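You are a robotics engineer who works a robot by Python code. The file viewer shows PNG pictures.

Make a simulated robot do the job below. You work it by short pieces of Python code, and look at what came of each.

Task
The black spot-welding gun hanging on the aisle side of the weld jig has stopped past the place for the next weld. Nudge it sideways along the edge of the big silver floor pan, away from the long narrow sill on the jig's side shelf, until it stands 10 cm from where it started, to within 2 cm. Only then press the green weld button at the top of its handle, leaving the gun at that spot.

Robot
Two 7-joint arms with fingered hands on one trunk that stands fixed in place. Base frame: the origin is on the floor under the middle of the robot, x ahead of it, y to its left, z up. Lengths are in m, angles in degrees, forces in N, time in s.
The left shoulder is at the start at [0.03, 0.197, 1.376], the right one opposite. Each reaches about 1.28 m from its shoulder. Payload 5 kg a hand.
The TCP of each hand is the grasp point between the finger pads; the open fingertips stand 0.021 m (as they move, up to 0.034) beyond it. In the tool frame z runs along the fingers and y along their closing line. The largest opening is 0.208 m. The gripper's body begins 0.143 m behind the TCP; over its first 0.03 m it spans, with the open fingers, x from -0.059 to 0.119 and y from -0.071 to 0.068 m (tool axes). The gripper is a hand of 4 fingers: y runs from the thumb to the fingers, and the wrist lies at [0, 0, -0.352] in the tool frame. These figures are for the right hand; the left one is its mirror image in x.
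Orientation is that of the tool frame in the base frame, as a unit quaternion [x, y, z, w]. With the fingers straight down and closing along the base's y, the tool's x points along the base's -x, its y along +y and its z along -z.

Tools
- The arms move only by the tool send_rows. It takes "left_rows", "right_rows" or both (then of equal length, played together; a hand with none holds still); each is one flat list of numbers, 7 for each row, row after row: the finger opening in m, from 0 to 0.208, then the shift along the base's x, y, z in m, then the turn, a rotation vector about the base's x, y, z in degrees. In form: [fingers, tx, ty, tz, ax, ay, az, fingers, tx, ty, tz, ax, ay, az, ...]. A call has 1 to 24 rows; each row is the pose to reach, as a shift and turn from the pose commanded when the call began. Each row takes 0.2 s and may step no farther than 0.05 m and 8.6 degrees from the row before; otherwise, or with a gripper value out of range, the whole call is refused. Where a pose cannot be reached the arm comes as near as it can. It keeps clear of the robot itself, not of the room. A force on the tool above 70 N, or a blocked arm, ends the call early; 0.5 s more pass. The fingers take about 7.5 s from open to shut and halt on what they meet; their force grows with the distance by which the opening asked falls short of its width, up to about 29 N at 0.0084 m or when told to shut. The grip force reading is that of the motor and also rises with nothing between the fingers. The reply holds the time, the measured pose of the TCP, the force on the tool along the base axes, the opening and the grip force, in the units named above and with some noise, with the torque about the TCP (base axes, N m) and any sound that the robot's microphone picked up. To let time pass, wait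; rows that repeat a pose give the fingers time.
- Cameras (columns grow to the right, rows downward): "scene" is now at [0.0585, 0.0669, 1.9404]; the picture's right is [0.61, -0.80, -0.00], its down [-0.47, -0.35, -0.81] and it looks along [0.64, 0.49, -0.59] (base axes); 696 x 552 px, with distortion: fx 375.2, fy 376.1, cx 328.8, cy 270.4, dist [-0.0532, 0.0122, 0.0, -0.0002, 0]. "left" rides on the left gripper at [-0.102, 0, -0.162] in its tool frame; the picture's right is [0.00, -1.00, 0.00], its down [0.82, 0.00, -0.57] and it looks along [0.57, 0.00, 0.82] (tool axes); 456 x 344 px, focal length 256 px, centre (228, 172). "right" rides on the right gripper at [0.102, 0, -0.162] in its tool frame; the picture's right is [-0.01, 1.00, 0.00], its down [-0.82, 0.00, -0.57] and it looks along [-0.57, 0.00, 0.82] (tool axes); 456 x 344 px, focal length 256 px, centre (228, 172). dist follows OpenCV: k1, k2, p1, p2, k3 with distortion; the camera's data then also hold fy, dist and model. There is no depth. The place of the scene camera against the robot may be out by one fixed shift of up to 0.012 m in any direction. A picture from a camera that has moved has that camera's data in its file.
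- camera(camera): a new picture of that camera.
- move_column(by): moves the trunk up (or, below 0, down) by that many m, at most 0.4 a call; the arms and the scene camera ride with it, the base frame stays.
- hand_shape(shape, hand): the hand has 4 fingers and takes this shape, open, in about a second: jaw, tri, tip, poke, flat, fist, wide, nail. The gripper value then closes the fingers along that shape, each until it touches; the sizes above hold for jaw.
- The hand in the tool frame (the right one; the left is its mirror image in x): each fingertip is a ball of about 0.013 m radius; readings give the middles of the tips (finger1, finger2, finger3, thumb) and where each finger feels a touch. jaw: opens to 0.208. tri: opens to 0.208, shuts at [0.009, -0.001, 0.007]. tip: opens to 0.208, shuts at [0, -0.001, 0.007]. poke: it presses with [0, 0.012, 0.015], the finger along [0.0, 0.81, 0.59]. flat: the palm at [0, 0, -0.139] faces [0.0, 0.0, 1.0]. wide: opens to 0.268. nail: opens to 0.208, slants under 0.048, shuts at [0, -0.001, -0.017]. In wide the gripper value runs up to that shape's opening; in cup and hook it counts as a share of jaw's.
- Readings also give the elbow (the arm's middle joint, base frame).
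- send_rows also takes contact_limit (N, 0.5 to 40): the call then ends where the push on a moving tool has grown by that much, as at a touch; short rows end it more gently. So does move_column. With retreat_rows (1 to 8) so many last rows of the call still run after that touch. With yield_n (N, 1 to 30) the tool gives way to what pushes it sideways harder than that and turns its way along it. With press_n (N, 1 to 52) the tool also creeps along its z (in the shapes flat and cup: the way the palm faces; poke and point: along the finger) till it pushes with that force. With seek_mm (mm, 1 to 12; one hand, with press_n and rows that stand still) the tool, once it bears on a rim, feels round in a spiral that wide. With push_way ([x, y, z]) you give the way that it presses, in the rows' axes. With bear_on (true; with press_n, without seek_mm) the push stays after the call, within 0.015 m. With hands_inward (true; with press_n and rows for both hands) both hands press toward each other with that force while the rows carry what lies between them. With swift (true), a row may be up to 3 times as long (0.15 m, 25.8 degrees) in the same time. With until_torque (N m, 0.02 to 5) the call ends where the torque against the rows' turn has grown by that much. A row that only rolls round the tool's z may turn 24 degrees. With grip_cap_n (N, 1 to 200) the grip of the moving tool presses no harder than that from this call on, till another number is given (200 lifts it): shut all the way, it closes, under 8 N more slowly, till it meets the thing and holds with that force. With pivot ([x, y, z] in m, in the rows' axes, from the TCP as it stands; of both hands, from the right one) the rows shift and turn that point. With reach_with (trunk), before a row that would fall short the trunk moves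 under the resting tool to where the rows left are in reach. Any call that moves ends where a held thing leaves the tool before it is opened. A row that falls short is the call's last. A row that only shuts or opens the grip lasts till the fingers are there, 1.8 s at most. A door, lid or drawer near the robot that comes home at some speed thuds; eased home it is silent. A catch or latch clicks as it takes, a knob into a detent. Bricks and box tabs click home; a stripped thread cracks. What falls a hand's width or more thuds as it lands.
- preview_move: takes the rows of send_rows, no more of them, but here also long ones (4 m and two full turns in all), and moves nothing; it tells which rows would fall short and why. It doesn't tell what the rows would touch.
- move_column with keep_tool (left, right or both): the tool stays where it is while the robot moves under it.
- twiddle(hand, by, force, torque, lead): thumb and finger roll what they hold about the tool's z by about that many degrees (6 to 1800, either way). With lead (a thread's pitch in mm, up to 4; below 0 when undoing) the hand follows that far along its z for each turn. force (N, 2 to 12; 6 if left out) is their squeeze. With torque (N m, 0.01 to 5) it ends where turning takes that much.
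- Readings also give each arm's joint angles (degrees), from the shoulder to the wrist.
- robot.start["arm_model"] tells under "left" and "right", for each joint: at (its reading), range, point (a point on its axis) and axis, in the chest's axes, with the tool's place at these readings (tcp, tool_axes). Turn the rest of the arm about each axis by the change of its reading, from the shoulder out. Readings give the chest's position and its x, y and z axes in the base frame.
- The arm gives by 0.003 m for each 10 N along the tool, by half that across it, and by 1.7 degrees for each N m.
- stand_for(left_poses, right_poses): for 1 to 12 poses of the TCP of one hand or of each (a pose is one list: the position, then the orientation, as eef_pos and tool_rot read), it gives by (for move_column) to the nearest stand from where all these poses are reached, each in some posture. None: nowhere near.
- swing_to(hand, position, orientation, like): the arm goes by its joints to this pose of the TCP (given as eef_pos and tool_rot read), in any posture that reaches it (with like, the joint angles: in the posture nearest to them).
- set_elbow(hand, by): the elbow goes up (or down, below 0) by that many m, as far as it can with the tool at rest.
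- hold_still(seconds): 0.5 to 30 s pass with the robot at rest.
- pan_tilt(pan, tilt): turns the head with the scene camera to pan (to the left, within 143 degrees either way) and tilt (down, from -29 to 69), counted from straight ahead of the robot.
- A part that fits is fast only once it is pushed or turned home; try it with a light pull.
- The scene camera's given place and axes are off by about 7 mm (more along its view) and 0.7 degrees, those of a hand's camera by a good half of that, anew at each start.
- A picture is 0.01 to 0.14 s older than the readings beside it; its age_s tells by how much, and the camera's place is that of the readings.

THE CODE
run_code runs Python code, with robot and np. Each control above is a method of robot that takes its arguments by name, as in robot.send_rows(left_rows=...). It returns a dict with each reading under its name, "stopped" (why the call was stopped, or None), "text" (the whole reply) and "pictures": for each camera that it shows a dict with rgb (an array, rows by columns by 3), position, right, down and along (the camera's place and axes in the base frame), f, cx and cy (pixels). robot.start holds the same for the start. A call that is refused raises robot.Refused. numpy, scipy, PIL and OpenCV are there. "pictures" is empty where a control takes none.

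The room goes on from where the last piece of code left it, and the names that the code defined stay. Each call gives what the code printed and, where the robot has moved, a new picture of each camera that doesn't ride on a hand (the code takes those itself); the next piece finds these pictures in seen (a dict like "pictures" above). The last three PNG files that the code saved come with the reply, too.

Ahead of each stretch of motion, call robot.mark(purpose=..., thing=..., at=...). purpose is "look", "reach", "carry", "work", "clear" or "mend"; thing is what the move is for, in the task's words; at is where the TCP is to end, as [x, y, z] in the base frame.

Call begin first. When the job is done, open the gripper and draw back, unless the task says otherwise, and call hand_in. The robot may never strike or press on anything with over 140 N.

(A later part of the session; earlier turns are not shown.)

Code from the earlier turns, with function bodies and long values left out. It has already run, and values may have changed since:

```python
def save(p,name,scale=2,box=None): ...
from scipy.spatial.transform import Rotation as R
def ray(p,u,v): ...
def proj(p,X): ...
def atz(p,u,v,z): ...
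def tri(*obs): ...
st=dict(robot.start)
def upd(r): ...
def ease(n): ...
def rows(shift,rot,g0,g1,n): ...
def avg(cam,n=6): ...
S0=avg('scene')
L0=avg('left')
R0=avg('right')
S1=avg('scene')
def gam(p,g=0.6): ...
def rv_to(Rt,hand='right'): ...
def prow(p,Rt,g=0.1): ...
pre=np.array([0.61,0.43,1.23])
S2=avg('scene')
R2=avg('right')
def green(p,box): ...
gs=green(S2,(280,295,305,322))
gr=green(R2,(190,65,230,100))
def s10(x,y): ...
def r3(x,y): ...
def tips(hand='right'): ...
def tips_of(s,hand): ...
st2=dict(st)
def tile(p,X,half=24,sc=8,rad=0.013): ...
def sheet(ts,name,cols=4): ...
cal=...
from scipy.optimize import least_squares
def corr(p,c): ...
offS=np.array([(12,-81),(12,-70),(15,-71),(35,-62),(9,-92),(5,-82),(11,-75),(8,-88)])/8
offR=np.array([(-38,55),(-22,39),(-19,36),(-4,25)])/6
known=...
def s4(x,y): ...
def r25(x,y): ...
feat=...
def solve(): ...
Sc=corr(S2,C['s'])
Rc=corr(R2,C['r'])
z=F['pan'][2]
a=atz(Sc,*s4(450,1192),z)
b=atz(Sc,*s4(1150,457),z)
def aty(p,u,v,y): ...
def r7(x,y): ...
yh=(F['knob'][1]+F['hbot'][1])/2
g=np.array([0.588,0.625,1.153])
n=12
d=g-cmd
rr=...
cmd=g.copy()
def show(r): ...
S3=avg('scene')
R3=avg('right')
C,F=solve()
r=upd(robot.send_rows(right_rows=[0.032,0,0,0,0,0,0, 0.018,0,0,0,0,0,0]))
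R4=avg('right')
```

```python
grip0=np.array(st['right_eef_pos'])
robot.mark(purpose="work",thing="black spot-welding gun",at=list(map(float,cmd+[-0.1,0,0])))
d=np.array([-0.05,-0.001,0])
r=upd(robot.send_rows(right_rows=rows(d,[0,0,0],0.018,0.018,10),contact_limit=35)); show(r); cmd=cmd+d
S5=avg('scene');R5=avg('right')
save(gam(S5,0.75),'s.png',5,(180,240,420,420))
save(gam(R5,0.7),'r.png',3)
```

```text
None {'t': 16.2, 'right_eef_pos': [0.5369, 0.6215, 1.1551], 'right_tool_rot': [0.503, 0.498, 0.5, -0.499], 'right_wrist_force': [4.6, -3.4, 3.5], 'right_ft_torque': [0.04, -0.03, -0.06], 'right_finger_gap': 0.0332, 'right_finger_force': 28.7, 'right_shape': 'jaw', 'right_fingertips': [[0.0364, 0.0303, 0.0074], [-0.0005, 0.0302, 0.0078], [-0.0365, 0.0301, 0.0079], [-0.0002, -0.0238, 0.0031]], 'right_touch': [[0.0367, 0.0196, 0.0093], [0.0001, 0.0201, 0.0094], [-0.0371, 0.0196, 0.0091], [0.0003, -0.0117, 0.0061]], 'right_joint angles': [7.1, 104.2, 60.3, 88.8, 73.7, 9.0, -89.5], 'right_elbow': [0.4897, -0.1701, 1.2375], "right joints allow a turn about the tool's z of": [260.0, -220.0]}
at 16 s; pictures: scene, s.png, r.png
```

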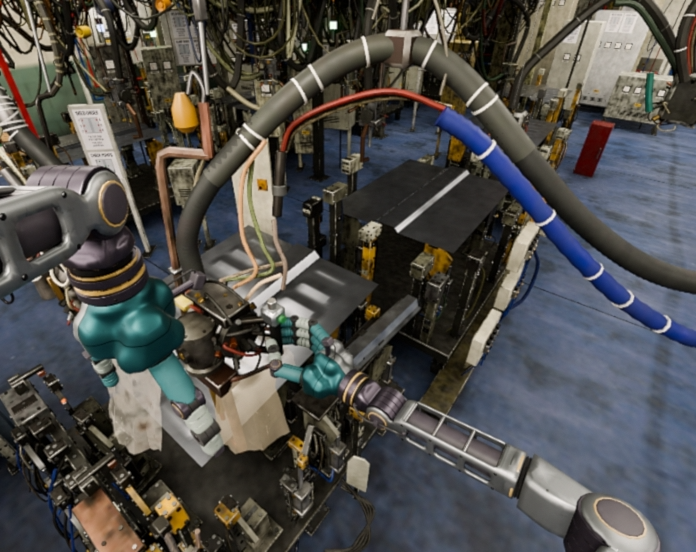

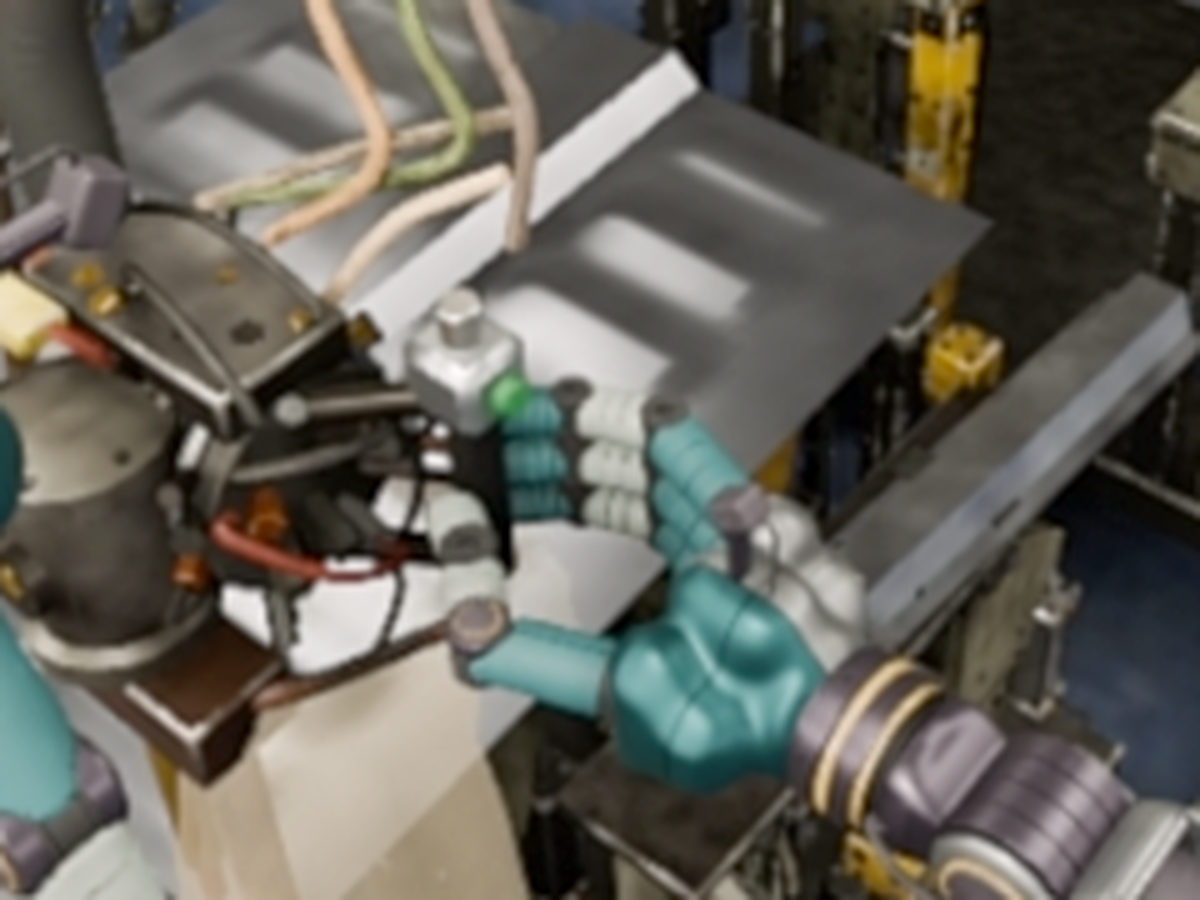

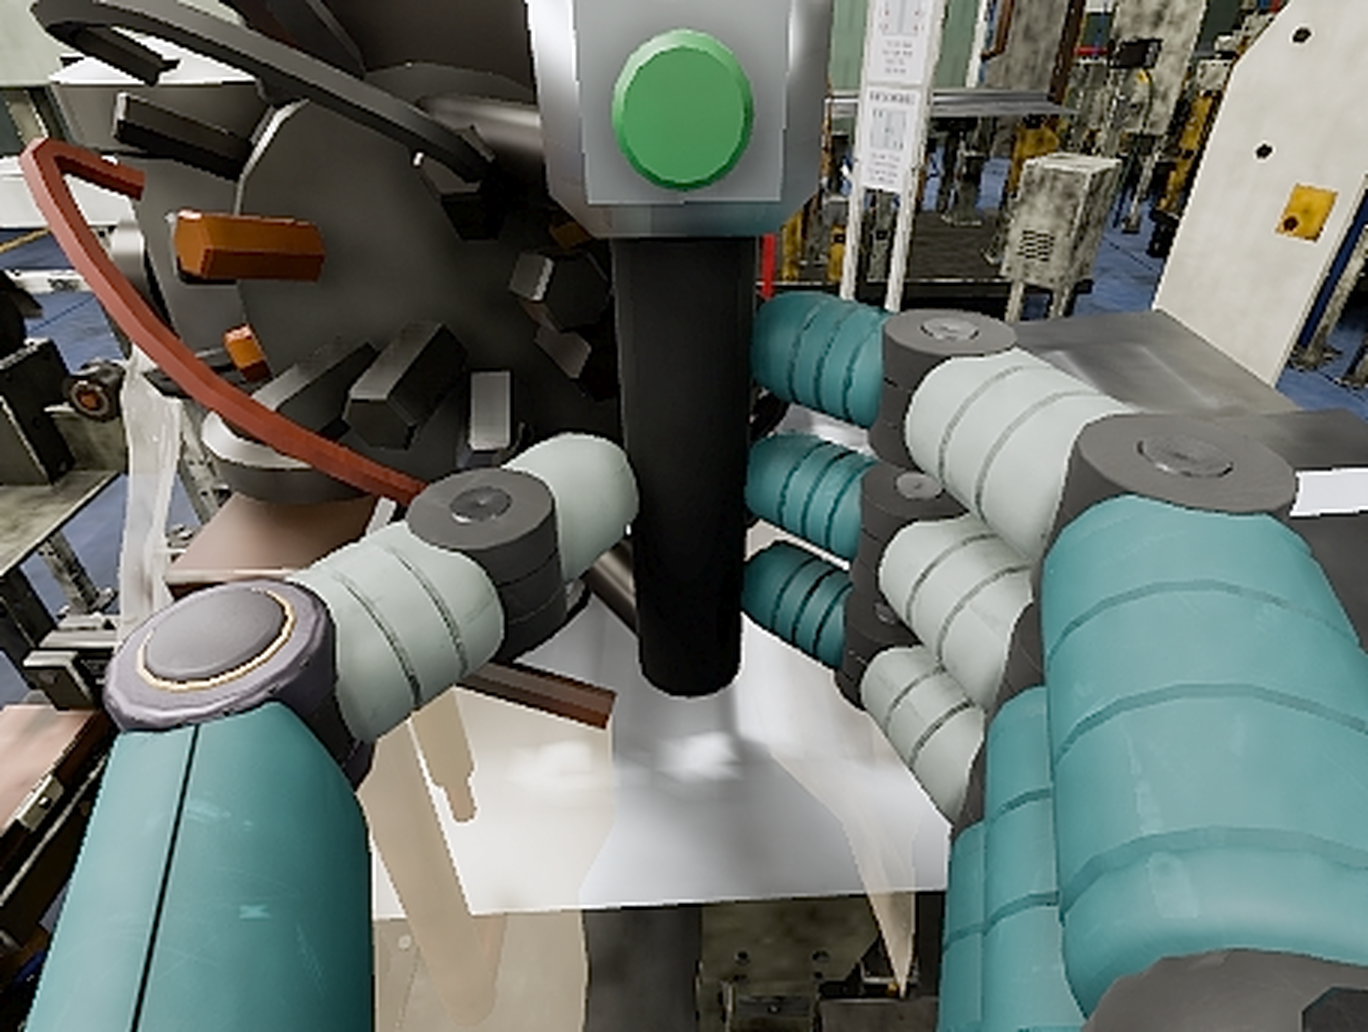

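```python
d=np.array([-0.052,0,0])
r=upd(robot.send_rows(right_rows=rows(d,[0,0,0],0.018,0.018,10),contact_limit=35)); show(r); cmd=cmd+d
S6=avg('scene');R6=avg('right')
def btn_scene(p):
    g=green(p,(255,300,300,345)); return atz(corr(p,C['s']),g[0],g[1],F['btn'][2]),g[2]
def btn_hand(p):
    g=green(p,(190,5,265,70)); return aty(corr(p,C['r']),g[0],g[1],0.595),g[2]
print('hand',np.array(st['right_eef_pos'])-grip0)
for p in (S1,S2,S5,S6): print(btn_scene(p))
for p in (R3,R4,R5,R6): print(btn_hand(p))
save(gam(S6,0.75),'s.png',5,(160,250,400,430))
save(gam(R6,0.7),'r.png',3)
```

```text
None {'t': 19.2, 'right_eef_pos': [0.4863, 0.6206, 1.156], 'right_tool_rot': [0.504, 0.498, 0.501, -0.498], 'right_wrist_force': [5.4, -5.9, 2.3], 'right_ft_torque': [0.04, 0.0, -0.09], 'right_finger_gap': 0.033, 'right_finger_force': 29.0, 'right_shape': 'jaw', 'right_fingertips': [[0.0364, 0.0303, 0.0074], [-0.0005, 0.0302, 0.0078], [-0.0365, 0.0301, 0.0079], [-0.0002, -0.0238, 0.0031]], 'right_touch': [[0.0367, 0.0207, 0.0074], [0.0002, 0.0201, 0.009], [-0.036, 0.0204, 0.0085], [-0.0004, -0.0124, 0.0065]], 'right_joint angles': [14.5, 118.7, 71.8, 95.4, 61.1, -7.0, -92.4], 'right_elbow': [0.4411, -0.1727, 1.1277], "right joints allow a turn about the tool's z of": [270.0, -300.0]}
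hand [-0.0997 -0.0015  0.0012]
(array([0.5869, 0.5976, 1.2431]), np.int64(56))
(array([0.5869, 0.598 , 1.2431]), np.int64(55))
(array([0.5395, 0.5964, 1.2431]), np.int64(84))
(array([0.4888, 0.5961, 1.2431]), np.int64(90))
(array([0.5861, 0.595 , 1.2448]), np.int64(1880))
(array([0.5869, 0.595 , 1.2461]), np.int64(1914))
(array([0.5418, 0.595 , 1.2448]), np.int64(1877))
(array([0.4907, 0.595 , 1.2451]), np.int64(1917))
at 19 s; pictures: scene, s.png, r.png
```

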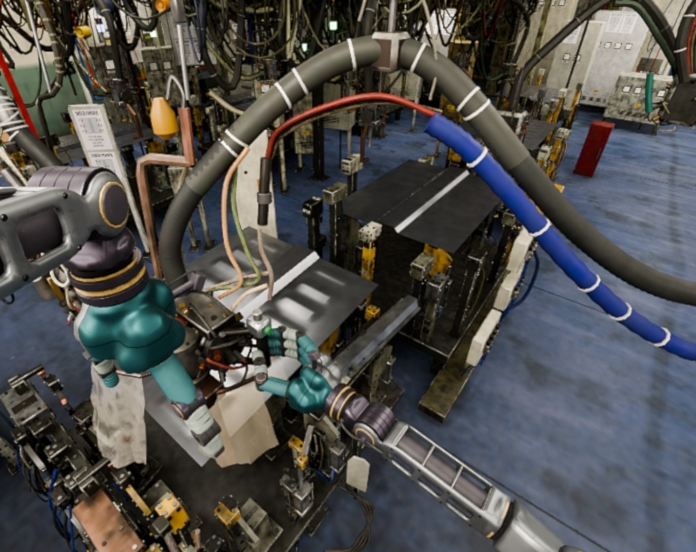

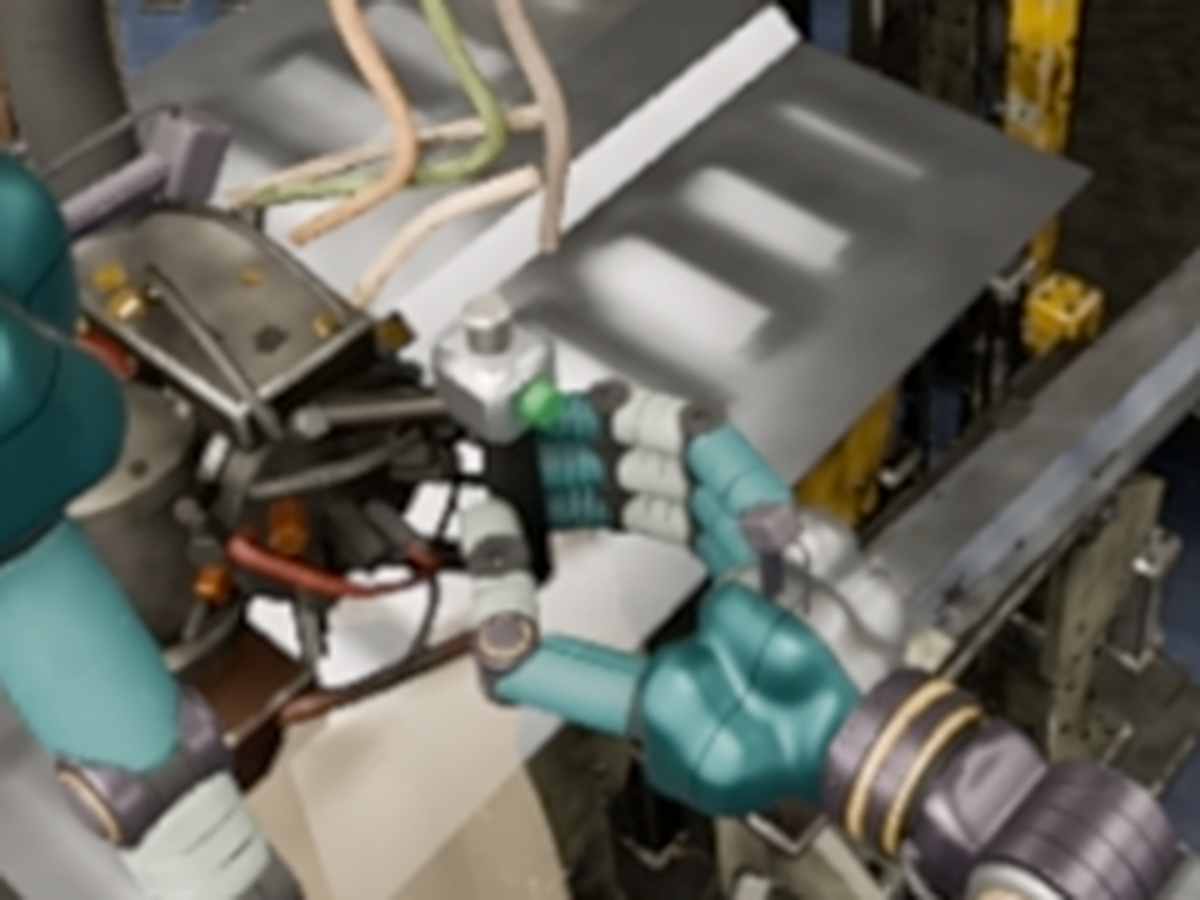

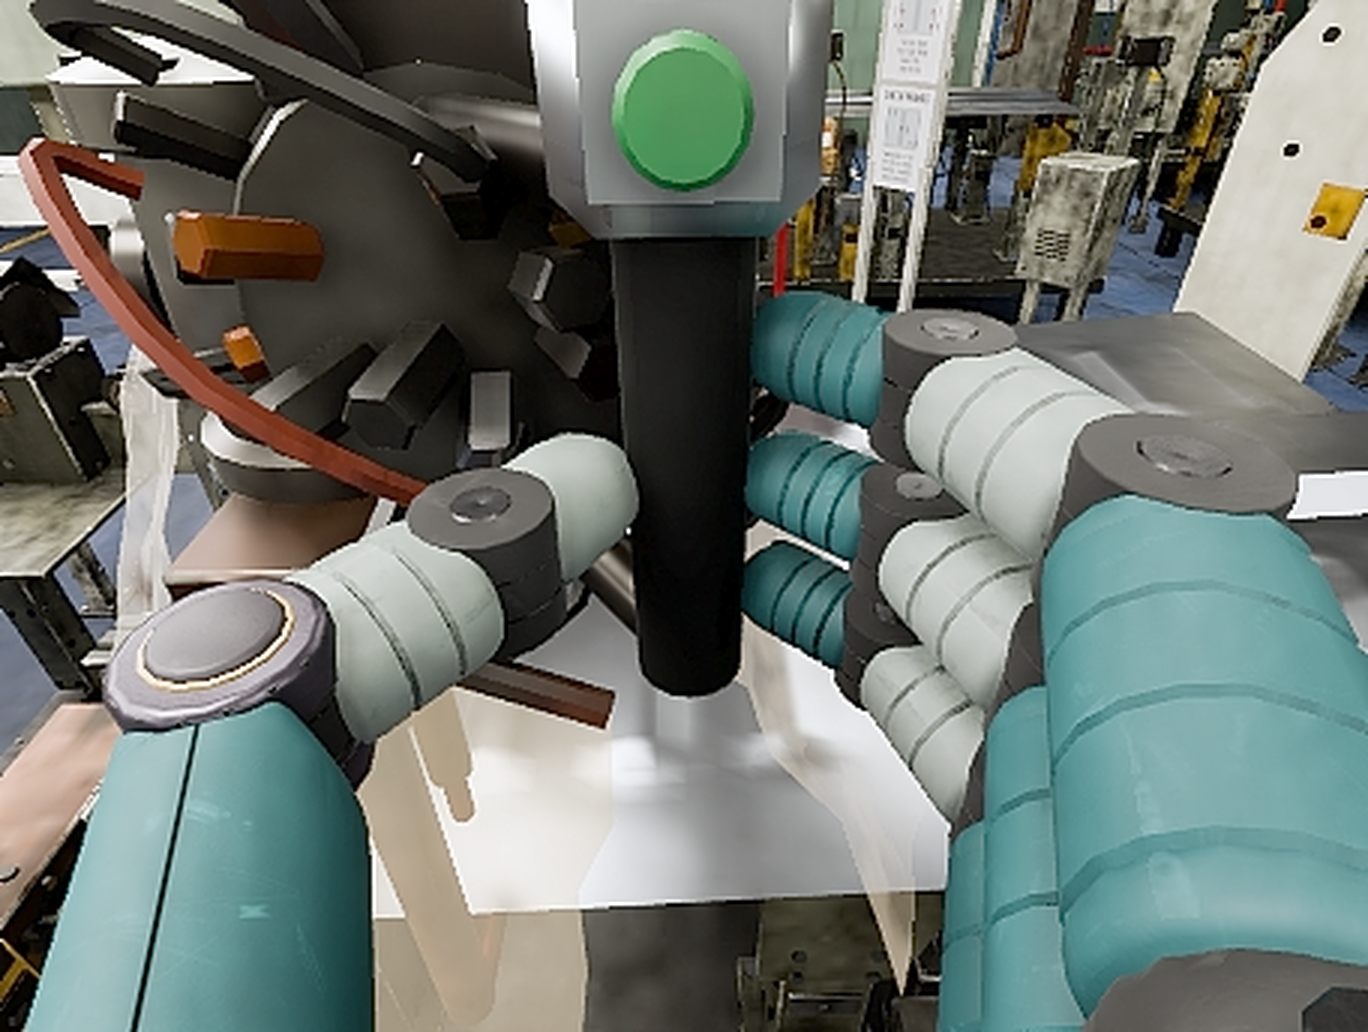

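```python
tgt=np.array([0.490,0.525,1.242]); d=tgt-cmd
rr=[0.054,0,0,0,0,0,0]
n=12
def sm(t): return (1-np.cos(np.pi*np.clip(t,0,1)))/2
for i in range(1,n+1):
    sy=sm(i/9); sz=sm((i-4)/8)
    rr+=[0.054,float(d[0]*sy),float(d[1]*sy),float(d[2]*sz),0,0,0]
pv=robot.preview_move(right_rows=rr+[0.054,float(d[0]),float(d[1]+0.06),float(d[2]),0,0,0]); print(pv['text'])
if 'every row is in reach' in pv['text']:
    robot.mark(purpose="clear",thing="handle of the black spot-welding gun",at=list(map(float,cmd)))
    r=upd(robot.send_rows(right_rows=rr[:7])); show(r)
    if r['right_finger_gap']>0.047:
        robot.mark(purpose="reach",thing="green weld button",at=list(map(float,tgt)))
        r=upd(robot.send_rows(right_rows=rr[7:])); show(r); cmd=tgt.copy()
        R7a=avg('right')
        r=upd(robot.hand_shape(shape='poke',hand='right')); print(r['text'])
S7=avg('scene');R7=avg('right')
print(btn_scene(S7)); print(tips())
save(gam(S7,0.75),'s.png',5,(190,260,430,440))
save(gam(R7,0.7),'r.png',3)
```

```text
every row is in reach
right fingertips at the last pose, as now bent (base frame): [[0.519, 0.592, 1.28], [0.519, 0.592, 1.243], [0.519, 0.592, 1.206], [0.465, 0.587, 1.243]]
None {'t': 21.8, 'right_eef_pos': [0.4893, 0.6201, 1.1549], 'right_tool_rot': [0.503, 0.498, 0.501, -0.498], 'right_wrist_force': [0.5, -0.4, 0.6], 'right_mean force': [0.66, -0.65, 0.44], 'right_ft_torque': [0.03, 0.01, 0.0], 'right_finger_gap': 0.0542, 'right_finger_force': 0.1, 'right_shape': 'jaw', 'right_fingertips': [[0.037, 0.0385, 0.0078], [-0.0001, 0.039, 0.0088], [-0.0371, 0.0392, 0.0078], [0.0002, -0.043, 0.0058]], 'right_touch': [None, None, None, [-0.0089, -0.0563, 0.0133]], 'right_joint angles': [14.4, 118.1, 71.5, 95.4, 61.5, -6.5, -92.2], 'right_elbow': [0.4433, -0.1739, 1.1331], "right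 joints allow a turn about the tool's z of": [280.0, -300.0]}
None {'t': 24.6, 'right_eef_pos': [0.488, 0.5224, 1.2429], 'right_tool_rot': [0.502, 0.5, 0.5, -0.497], 'right_wrist_force': [0.2, -0.1, -0.1], 'right_ft_torque': [0.02, -0.02, 0.04], 'right_finger_gap': 0.0539, 'right_finger_force': 0.0, 'right_shape': 'jaw', 'right_fingertips': [[0.037, 0.0385, 0.0078], [-0.0001, 0.039, 0.0088], [-0.0371, 0.0392, 0.0078], [0.0002, -0.043, 0.0058]], 'right_joint angles': [23.0, 108.8, 73.3, 110.4, 56.8, -12.2, -80.2], 'right_elbow': [0.459, -0.269, 1.1728], "right joints allow a turn about the tool's z of": [270.0, -310.0]}
t: 26.2
left_eef_pos: [0.1775, 0.4982, 1.3999]
left_tool_rot: [0.0, 1.0, -0.002, -0.002]
left_wrist_force: [1.0, -0.3, 0.4]
left_ft_torque: [0.0, -0.02, -0.02]
left_finger_gap: 0.2079
left_finger_force: 0.0
left_shape: jaw
left_fingertips: [[-0.0371, 0.1171, 0.0078], [-0.0003, 0.1169, 0.0084], [0.0373, 0.1172, 0.0082], [-0.0003, -0.1196, 0.0065]]
left_joint angles: [28.2, -34.9, -8.6, 124.6, -21.5, 78.6, 56.4]
left_elbow: [-0.1819, 0.2382, 1.8029]
right_eef_pos: [0.4879, 0.5221, 1.2428]
right_tool_rot: [0.503, 0.499, 0.501, -0.497]
right_wrist_force: [-0.5, 0.2, 0.4]
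right_ft_torque: [0.02, 0.02, -0.01]
right_finger_gap: 0.0
right_finger_force: 0.1
right_shape: poke
right_fingertips: [[0.0369, 0.0153, -0.0481], [-0.0014, 0.02, -0.0477], [-0.0369, 0.0155, -0.0521], [-0.0005, 0.0046, 0.0011]]
right_joint angles: [23.1, 109.0, 73.3, 110.4, 56.7, -12.2, -80.3]
right_elbow: [0.4603, -0.273, 1.1728]
trunk travel left (down, up): [-0.228, 0.262]
chest position: [0.0027, 0.003, 1.3747]
chest axes: [[1.0, 0.0, -0.002], [0.0, 1.0, -0.0017], [0.002, 0.0017, 1.0]]
head pan, tilt: [37.3, 35.7]
(array([0.4893, 0.5983, 1.2431]), np.int64(74))
[[0.5028 0.474  1.2799]
 [0.5075 0.4742 1.2416]
 [0.503  0.4697 1.2061]
 [0.4925 0.5232 1.2423]]
at 26 s; pictures: scene, s.png, r.png
```

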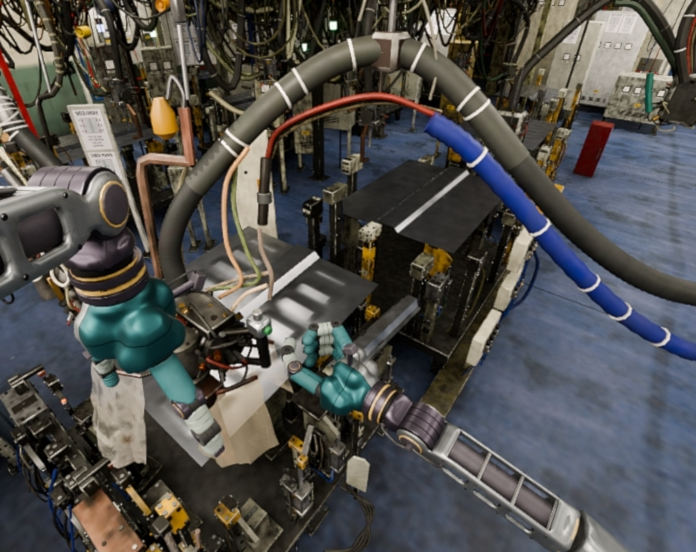

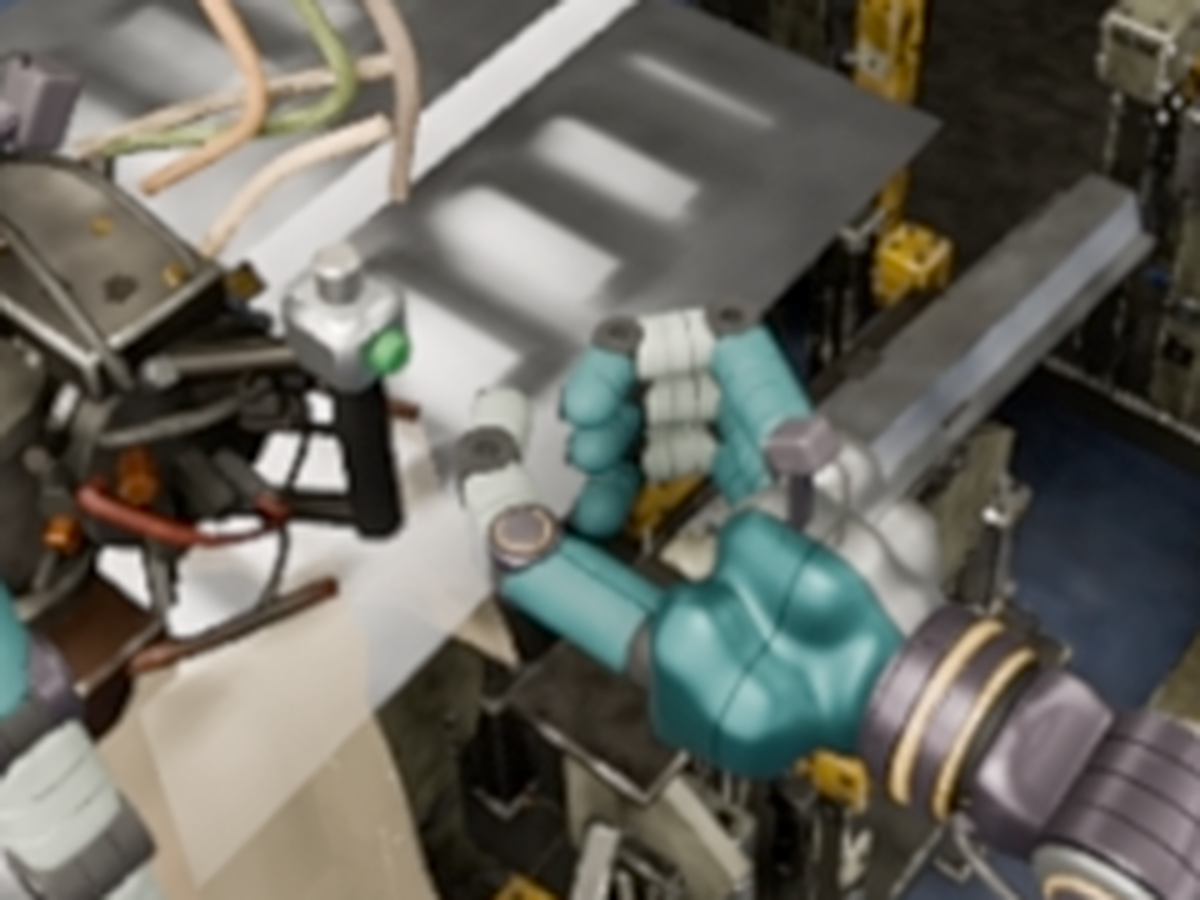

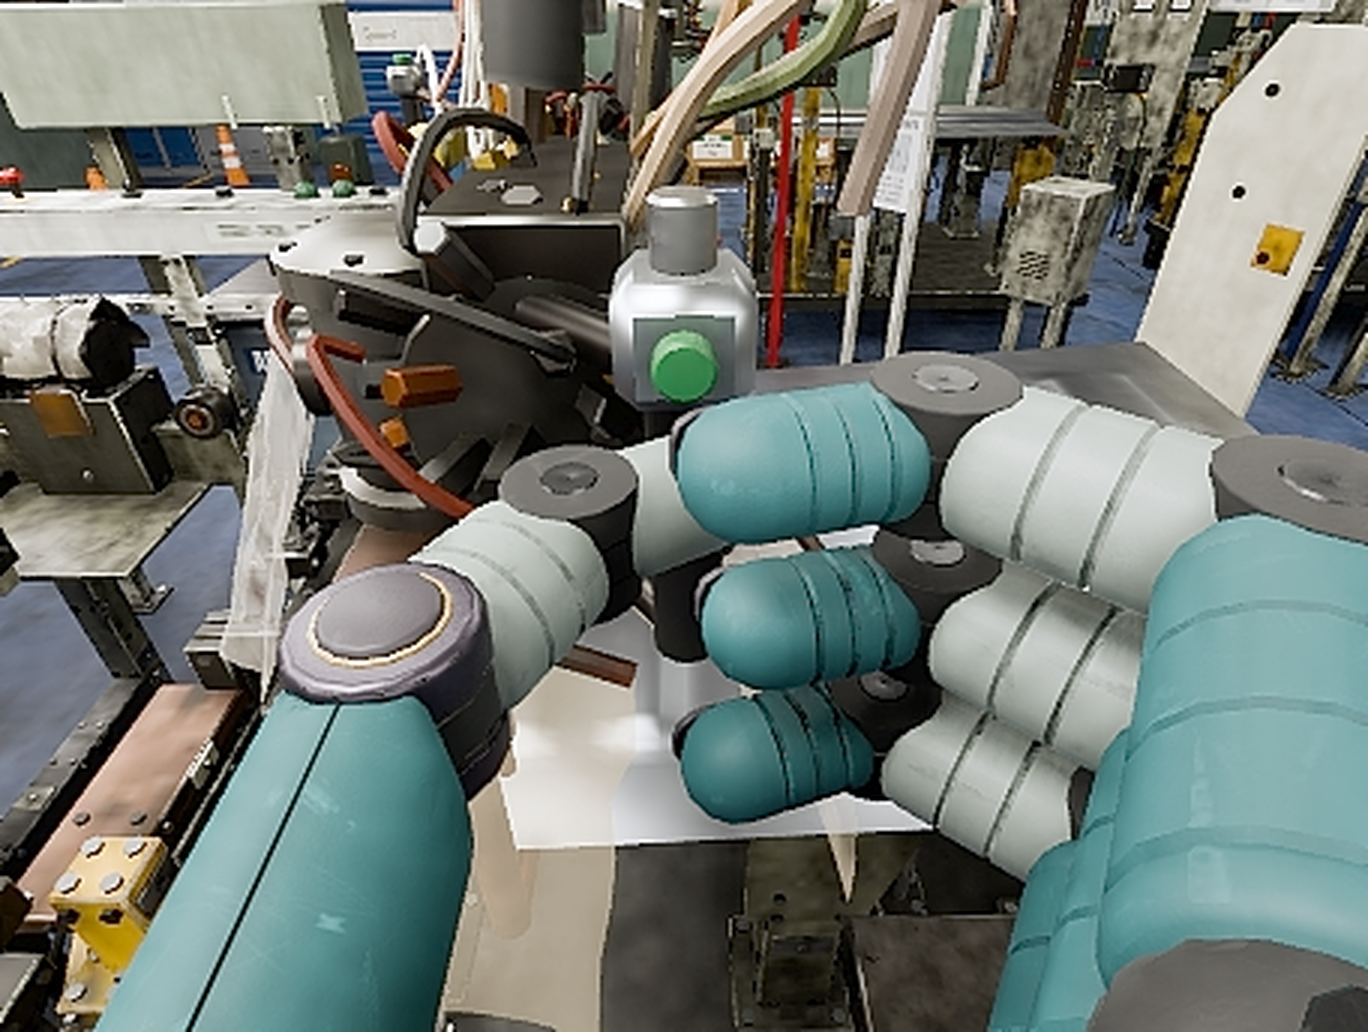

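```python
X,e=tri((corr(R6,C['r']),*r3(683,114)),(corr(R7,C['r']),*r3(685,374)));print(X,e)
print(aty(corr(R7,C['r']),*r3(685,374),0.593))
print('plate top',tri((corr(R6,C['r']),*r3(587,202)),(corr(R7,C['r']),*r3(637,402))))
save(gam(R7,0.7),'r.png',12,(195,85,265,145))
```

```text
[0.4897 0.5899 1.2458] [0.0007 0.0007]
[0.489  0.593  1.2444]
plate top (array([0.4729, 0.6003, 1.2307]), array([0.0006, 0.0006]))
at 26 s; pictures: r.png
```

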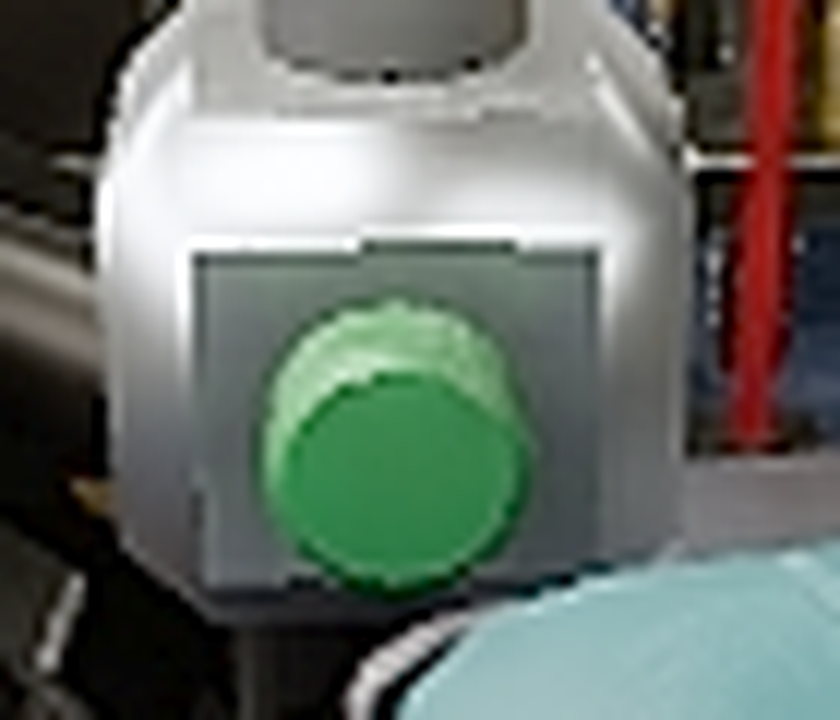

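```python
B=np.array([0.4895,0.590,1.245])
d=np.array([-0.002,0.036,0.002])
robot.mark(purpose="reach",thing="green weld button",at=list(map(float,cmd+d)))
r=upd(robot.send_rows(right_rows=rows(d,[0,0,0],0.0,0.0,4))); show(r); cmd=cmd+d
print(tips())
S8=avg('scene');R8=avg('right')
save(gam(S8,0.75),'s.png',10,(230,295,330,385))
save(gam(R8,0.7),'r.png',6,(150,60,310,210))
```

```text
None {'t': 27.5, 'right_eef_pos': [0.4857, 0.5616, 1.2436], 'right_tool_rot': [0.5, 0.501, 0.499, -0.499], 'right_wrist_force': [1.3, -0.1, -0.1], 'right_ft_torque': [0.0, 0.0, 0.01], 'right_finger_gap': 0.0, 'right_finger_force': 0.1, 'right_shape': 'poke', 'right_fingertips': [[0.0373, 0.0183, -0.0531], [0.0001, 0.0173, -0.0531], [-0.0374, 0.0182, -0.0531], [0.0005, -0.001, 0.0061]], 'right_joint angles': [18.2, 109.9, 74.1, 106.6, 52.2, -11.9, -75.5], 'right_elbow': [0.4663, -0.2333, 1.1771], "right joints allow a turn about the tool's z of": [260.0, -310.0]}
[[0.504  0.5086 1.2811]
 [0.5031 0.5085 1.2439]
 [0.504  0.5084 1.2064]
 [0.4847 0.5677 1.2441]]
at 28 s; pictures: scene, s.png, r.png
```

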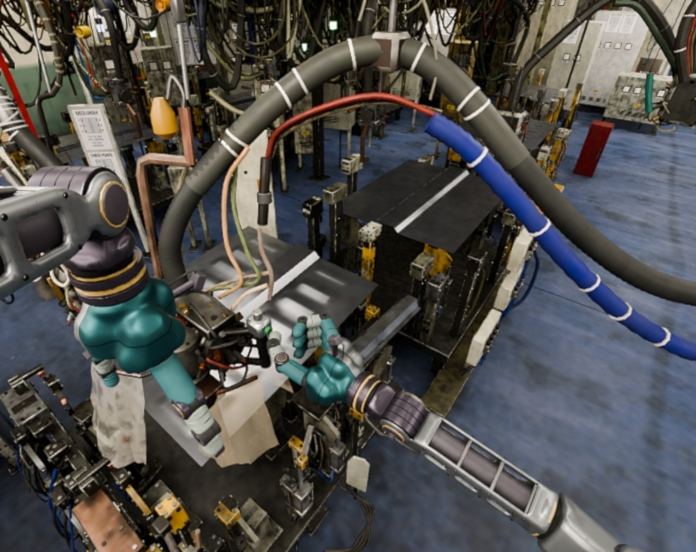

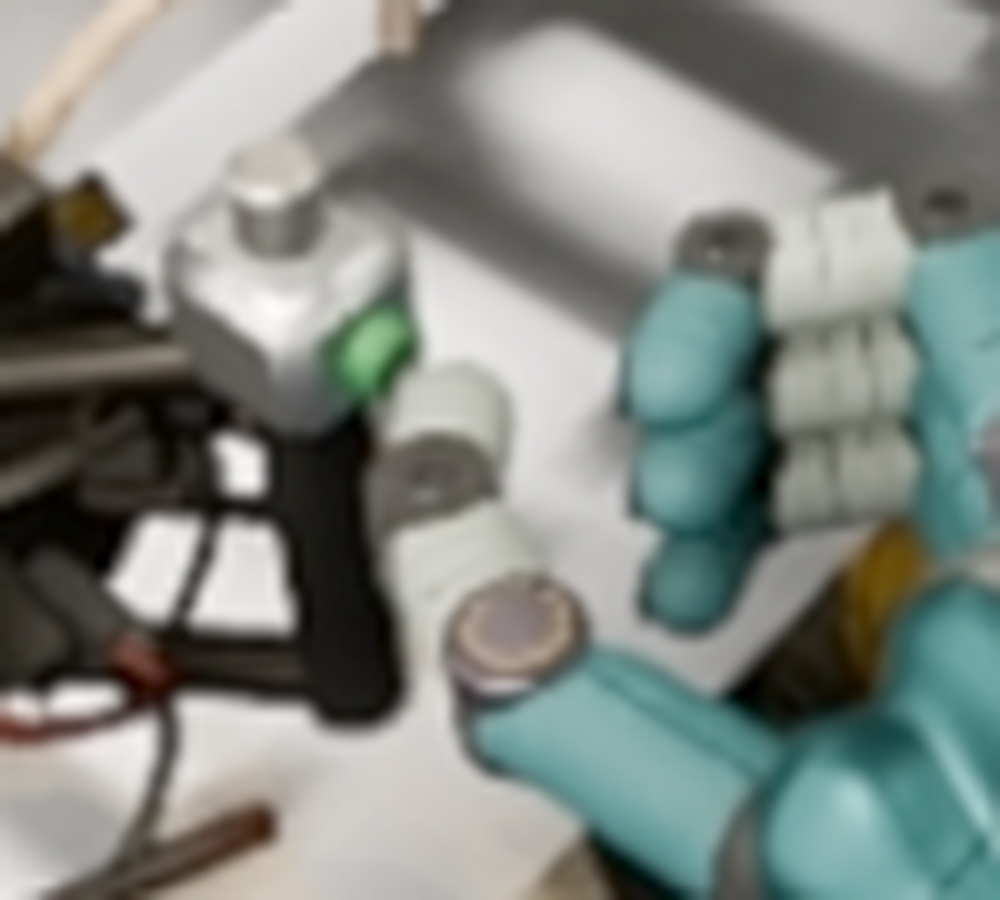

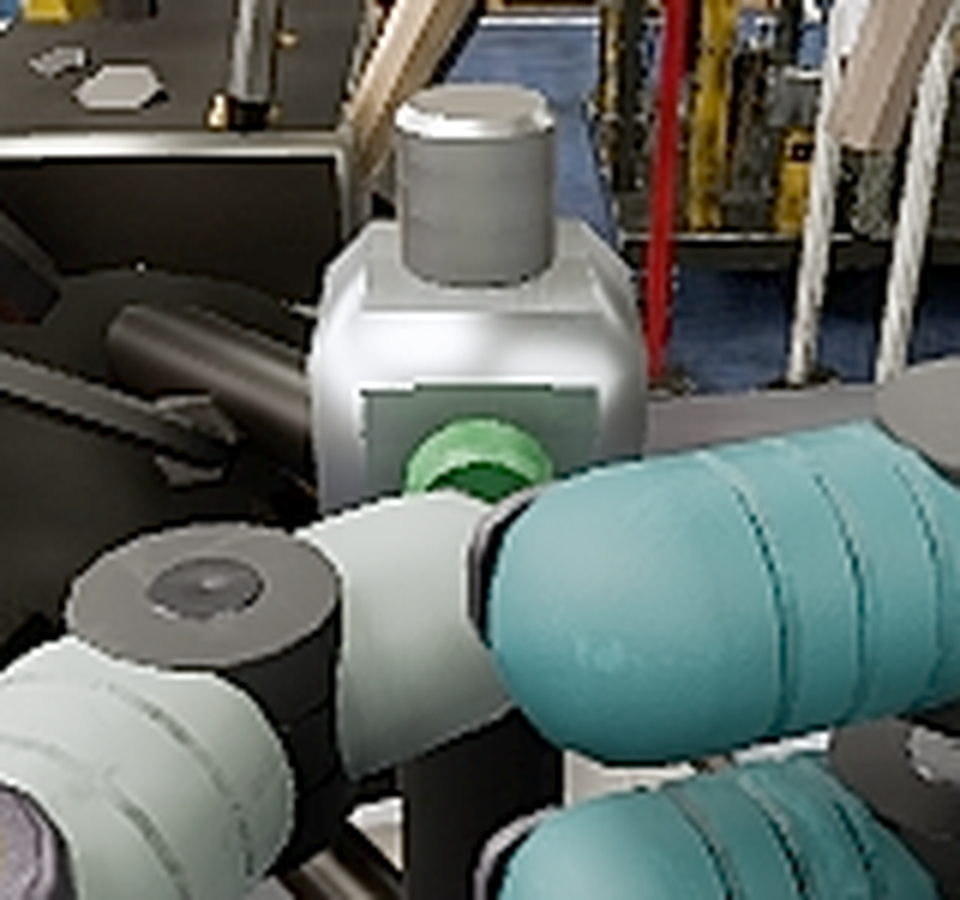

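```python
rr=[]
for i in range(1,13):
    s=min(1,i/3)
    rr+=[0.0,0.005*s,0.002*i,0.0005*s,0,0,0]
robot.mark(purpose="work",thing="green weld button",at=list(map(float,cmd+[0.005,0.02,0.0005])))
r=upd(robot.send_rows(right_rows=rr,contact_limit=10)); print(r['text']); print(r['stopped'])
print(tips())
S9=avg('scene',3);R9=avg('right',3)
save(gam(S9,0.75),'s.png',10,(230,295,330,385))
save(gam(R9,0.7),'r.png',6,(150,60,310,210))
```

```text
t: 30.3
left_eef_pos: [0.1775, 0.4983, 1.3999]
left_tool_rot: [0.0, 1.0, -0.002, -0.002]
left_wrist_force: [0.5, 0.4, -0.4]
left_ft_torque: [0.04, -0.04, 0.04]
left_finger_gap: 0.2079
left_finger_force: 0.1
left_shape: jaw
left_fingertips: [[-0.0371, 0.1171, 0.0078], [-0.0003, 0.1169, 0.0084], [0.0373, 0.1172, 0.0082], [-0.0003, -0.1196, 0.0065]]
left_joint angles: [28.2, -34.8, -8.6, 124.6, -21.5, 78.6, 56.4]
left_elbow: [-0.184, 0.2407, 1.8033]
right_eef_pos: [0.4914, 0.5727, 1.2449]
right_tool_rot: [0.501, 0.5, 0.501, -0.498]
right_wrist_force: [-0.7, -4.0, -0.5]
right_ft_torque: [0.05, -0.01, -0.03]
right_finger_gap: 0.0
right_finger_force: 0.1
right_shape: poke
right_fingertips: [[0.0373, 0.0183, -0.0531], [0.0001, 0.0173, -0.0531], [-0.0374, 0.0182, -0.0531], [-0.0005, 0.0007, 0.0065]]
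right_touch: [-, -, -, [0.0071, 0.0065, 0.0232]]
right_joint angles: [16.5, 109.8, 74.2, 104.6, 51.9, -11.1, -74.9]
right_elbow: [0.47, -0.2183, 1.1805]
right joints allow a turn about the tool's z of: [270.0, -310.0]
trunk travel left (down, up): [-0.228, 0.262]
chest position: [0.0027, 0.0029, 1.3746]
chest axes: [[1.0, 0.0001, -0.002], [-0.0001, 1.0, -0.0015], [0.002, 0.0015, 1.0]]
head pan, tilt: [37.3, 35.7]
heard: click
stopped in row 11 (right hand): the force on the tool changed by as much as was asked; the commanded pose now lies on the row's line, as far along as the tool got
stopped in row 11 (right hand): the force on the tool changed by as much as was asked; the commanded pose now lies on the row's line, as far along as the tool got
[[0.5094 0.5196 1.2823]
 [0.5085 0.5195 1.2451]
 [0.5095 0.5195 1.2076]
 [0.4921 0.5792 1.2444]]
at 30 s; pictures: scene, s.png, r.png
```

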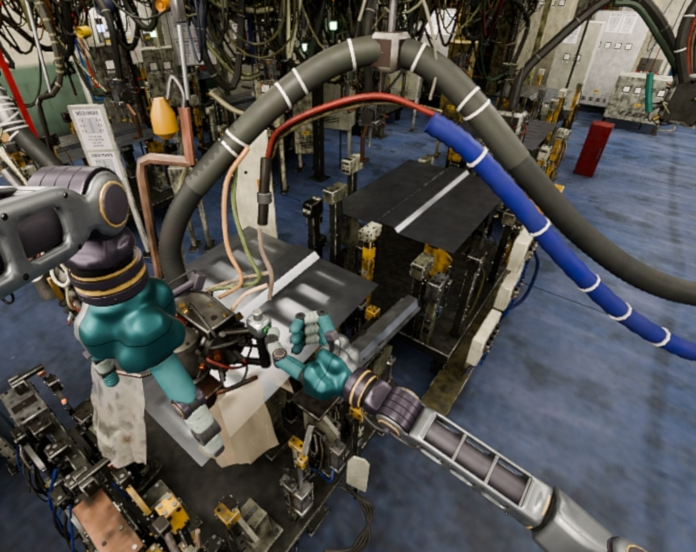

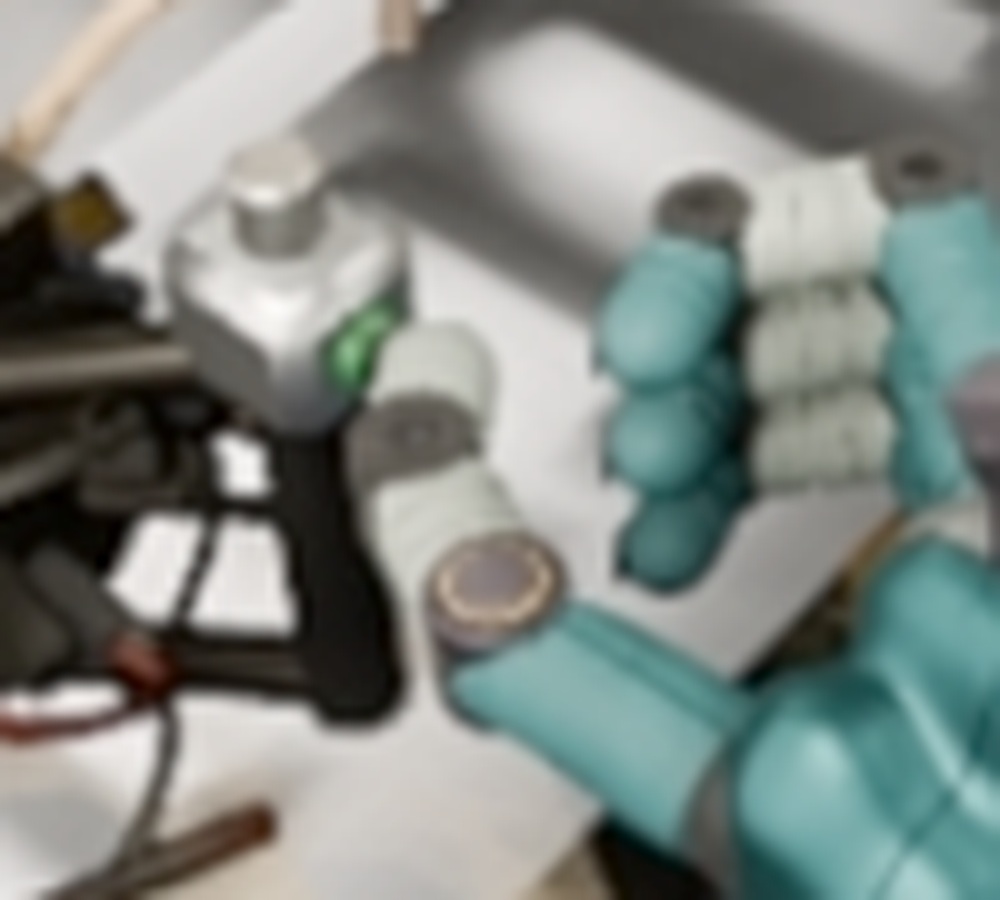

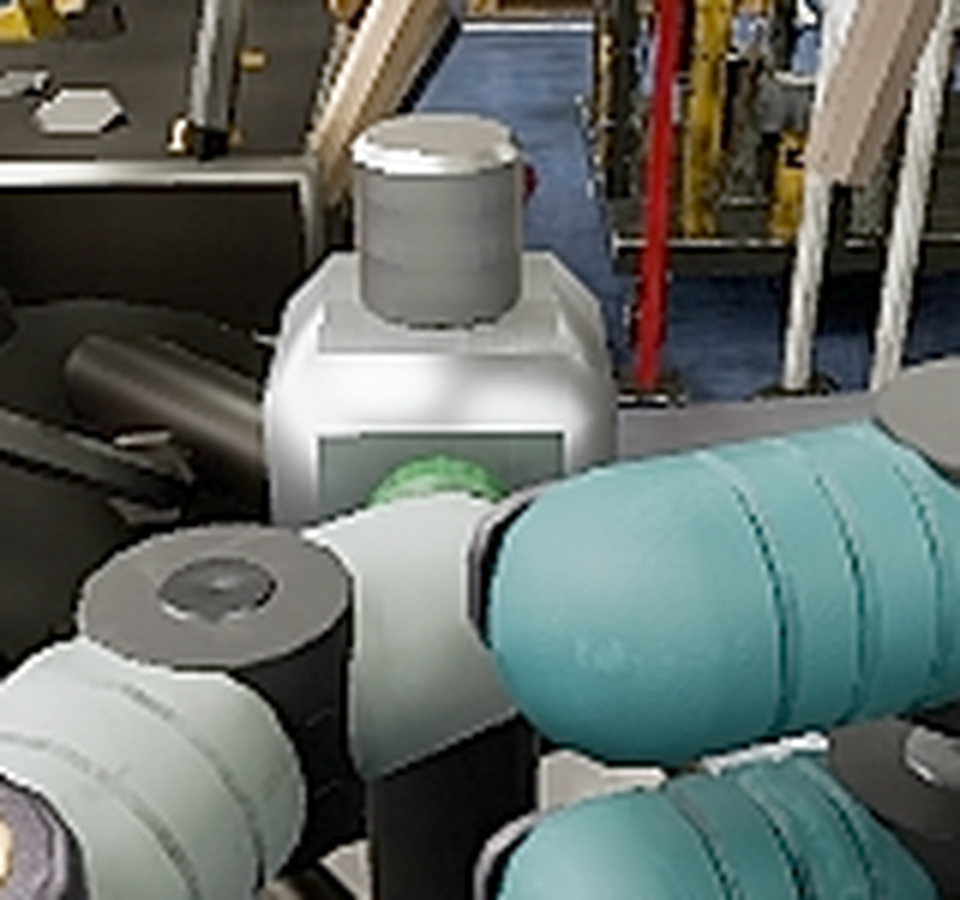

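```python
d=np.array([0.03,-0.19,0.0])
p=np.array(st['right_eef_pos'])
robot.mark(purpose="clear",thing="green weld button",at=list(map(float,p+d)))
rr=[]
for s in ease(9): rr+=[0.0,float(d[0]*s*s),float(d[1]*s),0,0,0,0]
pv=robot.preview_move(right_rows=rr); print(pv['text'])
assert 'every row is in reach' in pv['text']
r=upd(robot.send_rows(right_rows=rr)); show(r); print([l for l in r['text'].split('\n') if 'heard' in l])
r=upd(robot.hand_shape(shape='jaw',hand='right')); show(r)
S10=avg('scene');R10=avg('right')
print(btn_scene(S10)[0]-btn_scene(S2)[0])
save(gam(S10,0.75),'s.png',4,(110,200,430,470))
save(gam(R10,0.7),'r.png',3)
```

```text
every row is in reach
right fingertips at the last pose, as now bent (base frame): [[0.539, 0.332, 1.283], [0.539, 0.332, 1.246], [0.539, 0.332, 1.209], [0.523, 0.391, 1.245]]
None {'t': 32.4, 'right_eef_pos': [0.5208, 0.3841, 1.2446], 'right_tool_rot': [0.502, 0.499, 0.501, -0.498], 'right_wrist_force': [0.4, -0.1, 1.0], 'right_ft_torque': [0.0, -0.01, 0.02], 'right_finger_gap': 0.0, 'right_finger_force': 0.0, 'right_shape': 'poke', 'right_fingertips': [[0.0373, 0.0183, -0.0531], [0.0001, 0.0173, -0.0531], [-0.0374, 0.0182, -0.0531], [0.0004, 0.0, 0.0059]], 'right_joint angles': [31.8, 86.9, 61.8, 117.4, 59.7, 6.6, -71.7], 'right_elbow': [0.4565, -0.4049, 1.308], "right joints allow a turn about the tool's z of": [260.0, -230.0]}
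[]
None {'t': 33.3, 'right_eef_pos': [0.5207, 0.3843, 1.2446], 'right_tool_rot': [0.502, 0.5, 0.501, -0.498], 'right_wrist_force': [0.4, -0.2, 0.1], 'right_ft_torque': [-0.01, -0.03, -0.01], 'right_finger_gap': 0.2012, 'right_finger_force': 0.2, 'right_shape': 'jaw', 'right_fingertips': [[0.0368, 0.1091, 0.0095], [-0.0003, 0.109, 0.0102], [-0.0373, 0.1092, 0.0097], [0.0009, -0.1125, 0.0089]], 'right_joint angles': [31.6, 86.6, 61.6, 117.3, 59.7, 6.9, -71.6], 'right_elbow': [0.4566, -0.4058, 1.3068]}
[-0.0976  0.0003  0.    ]
at 33 s; pictures: scene, s.png, r.png
```

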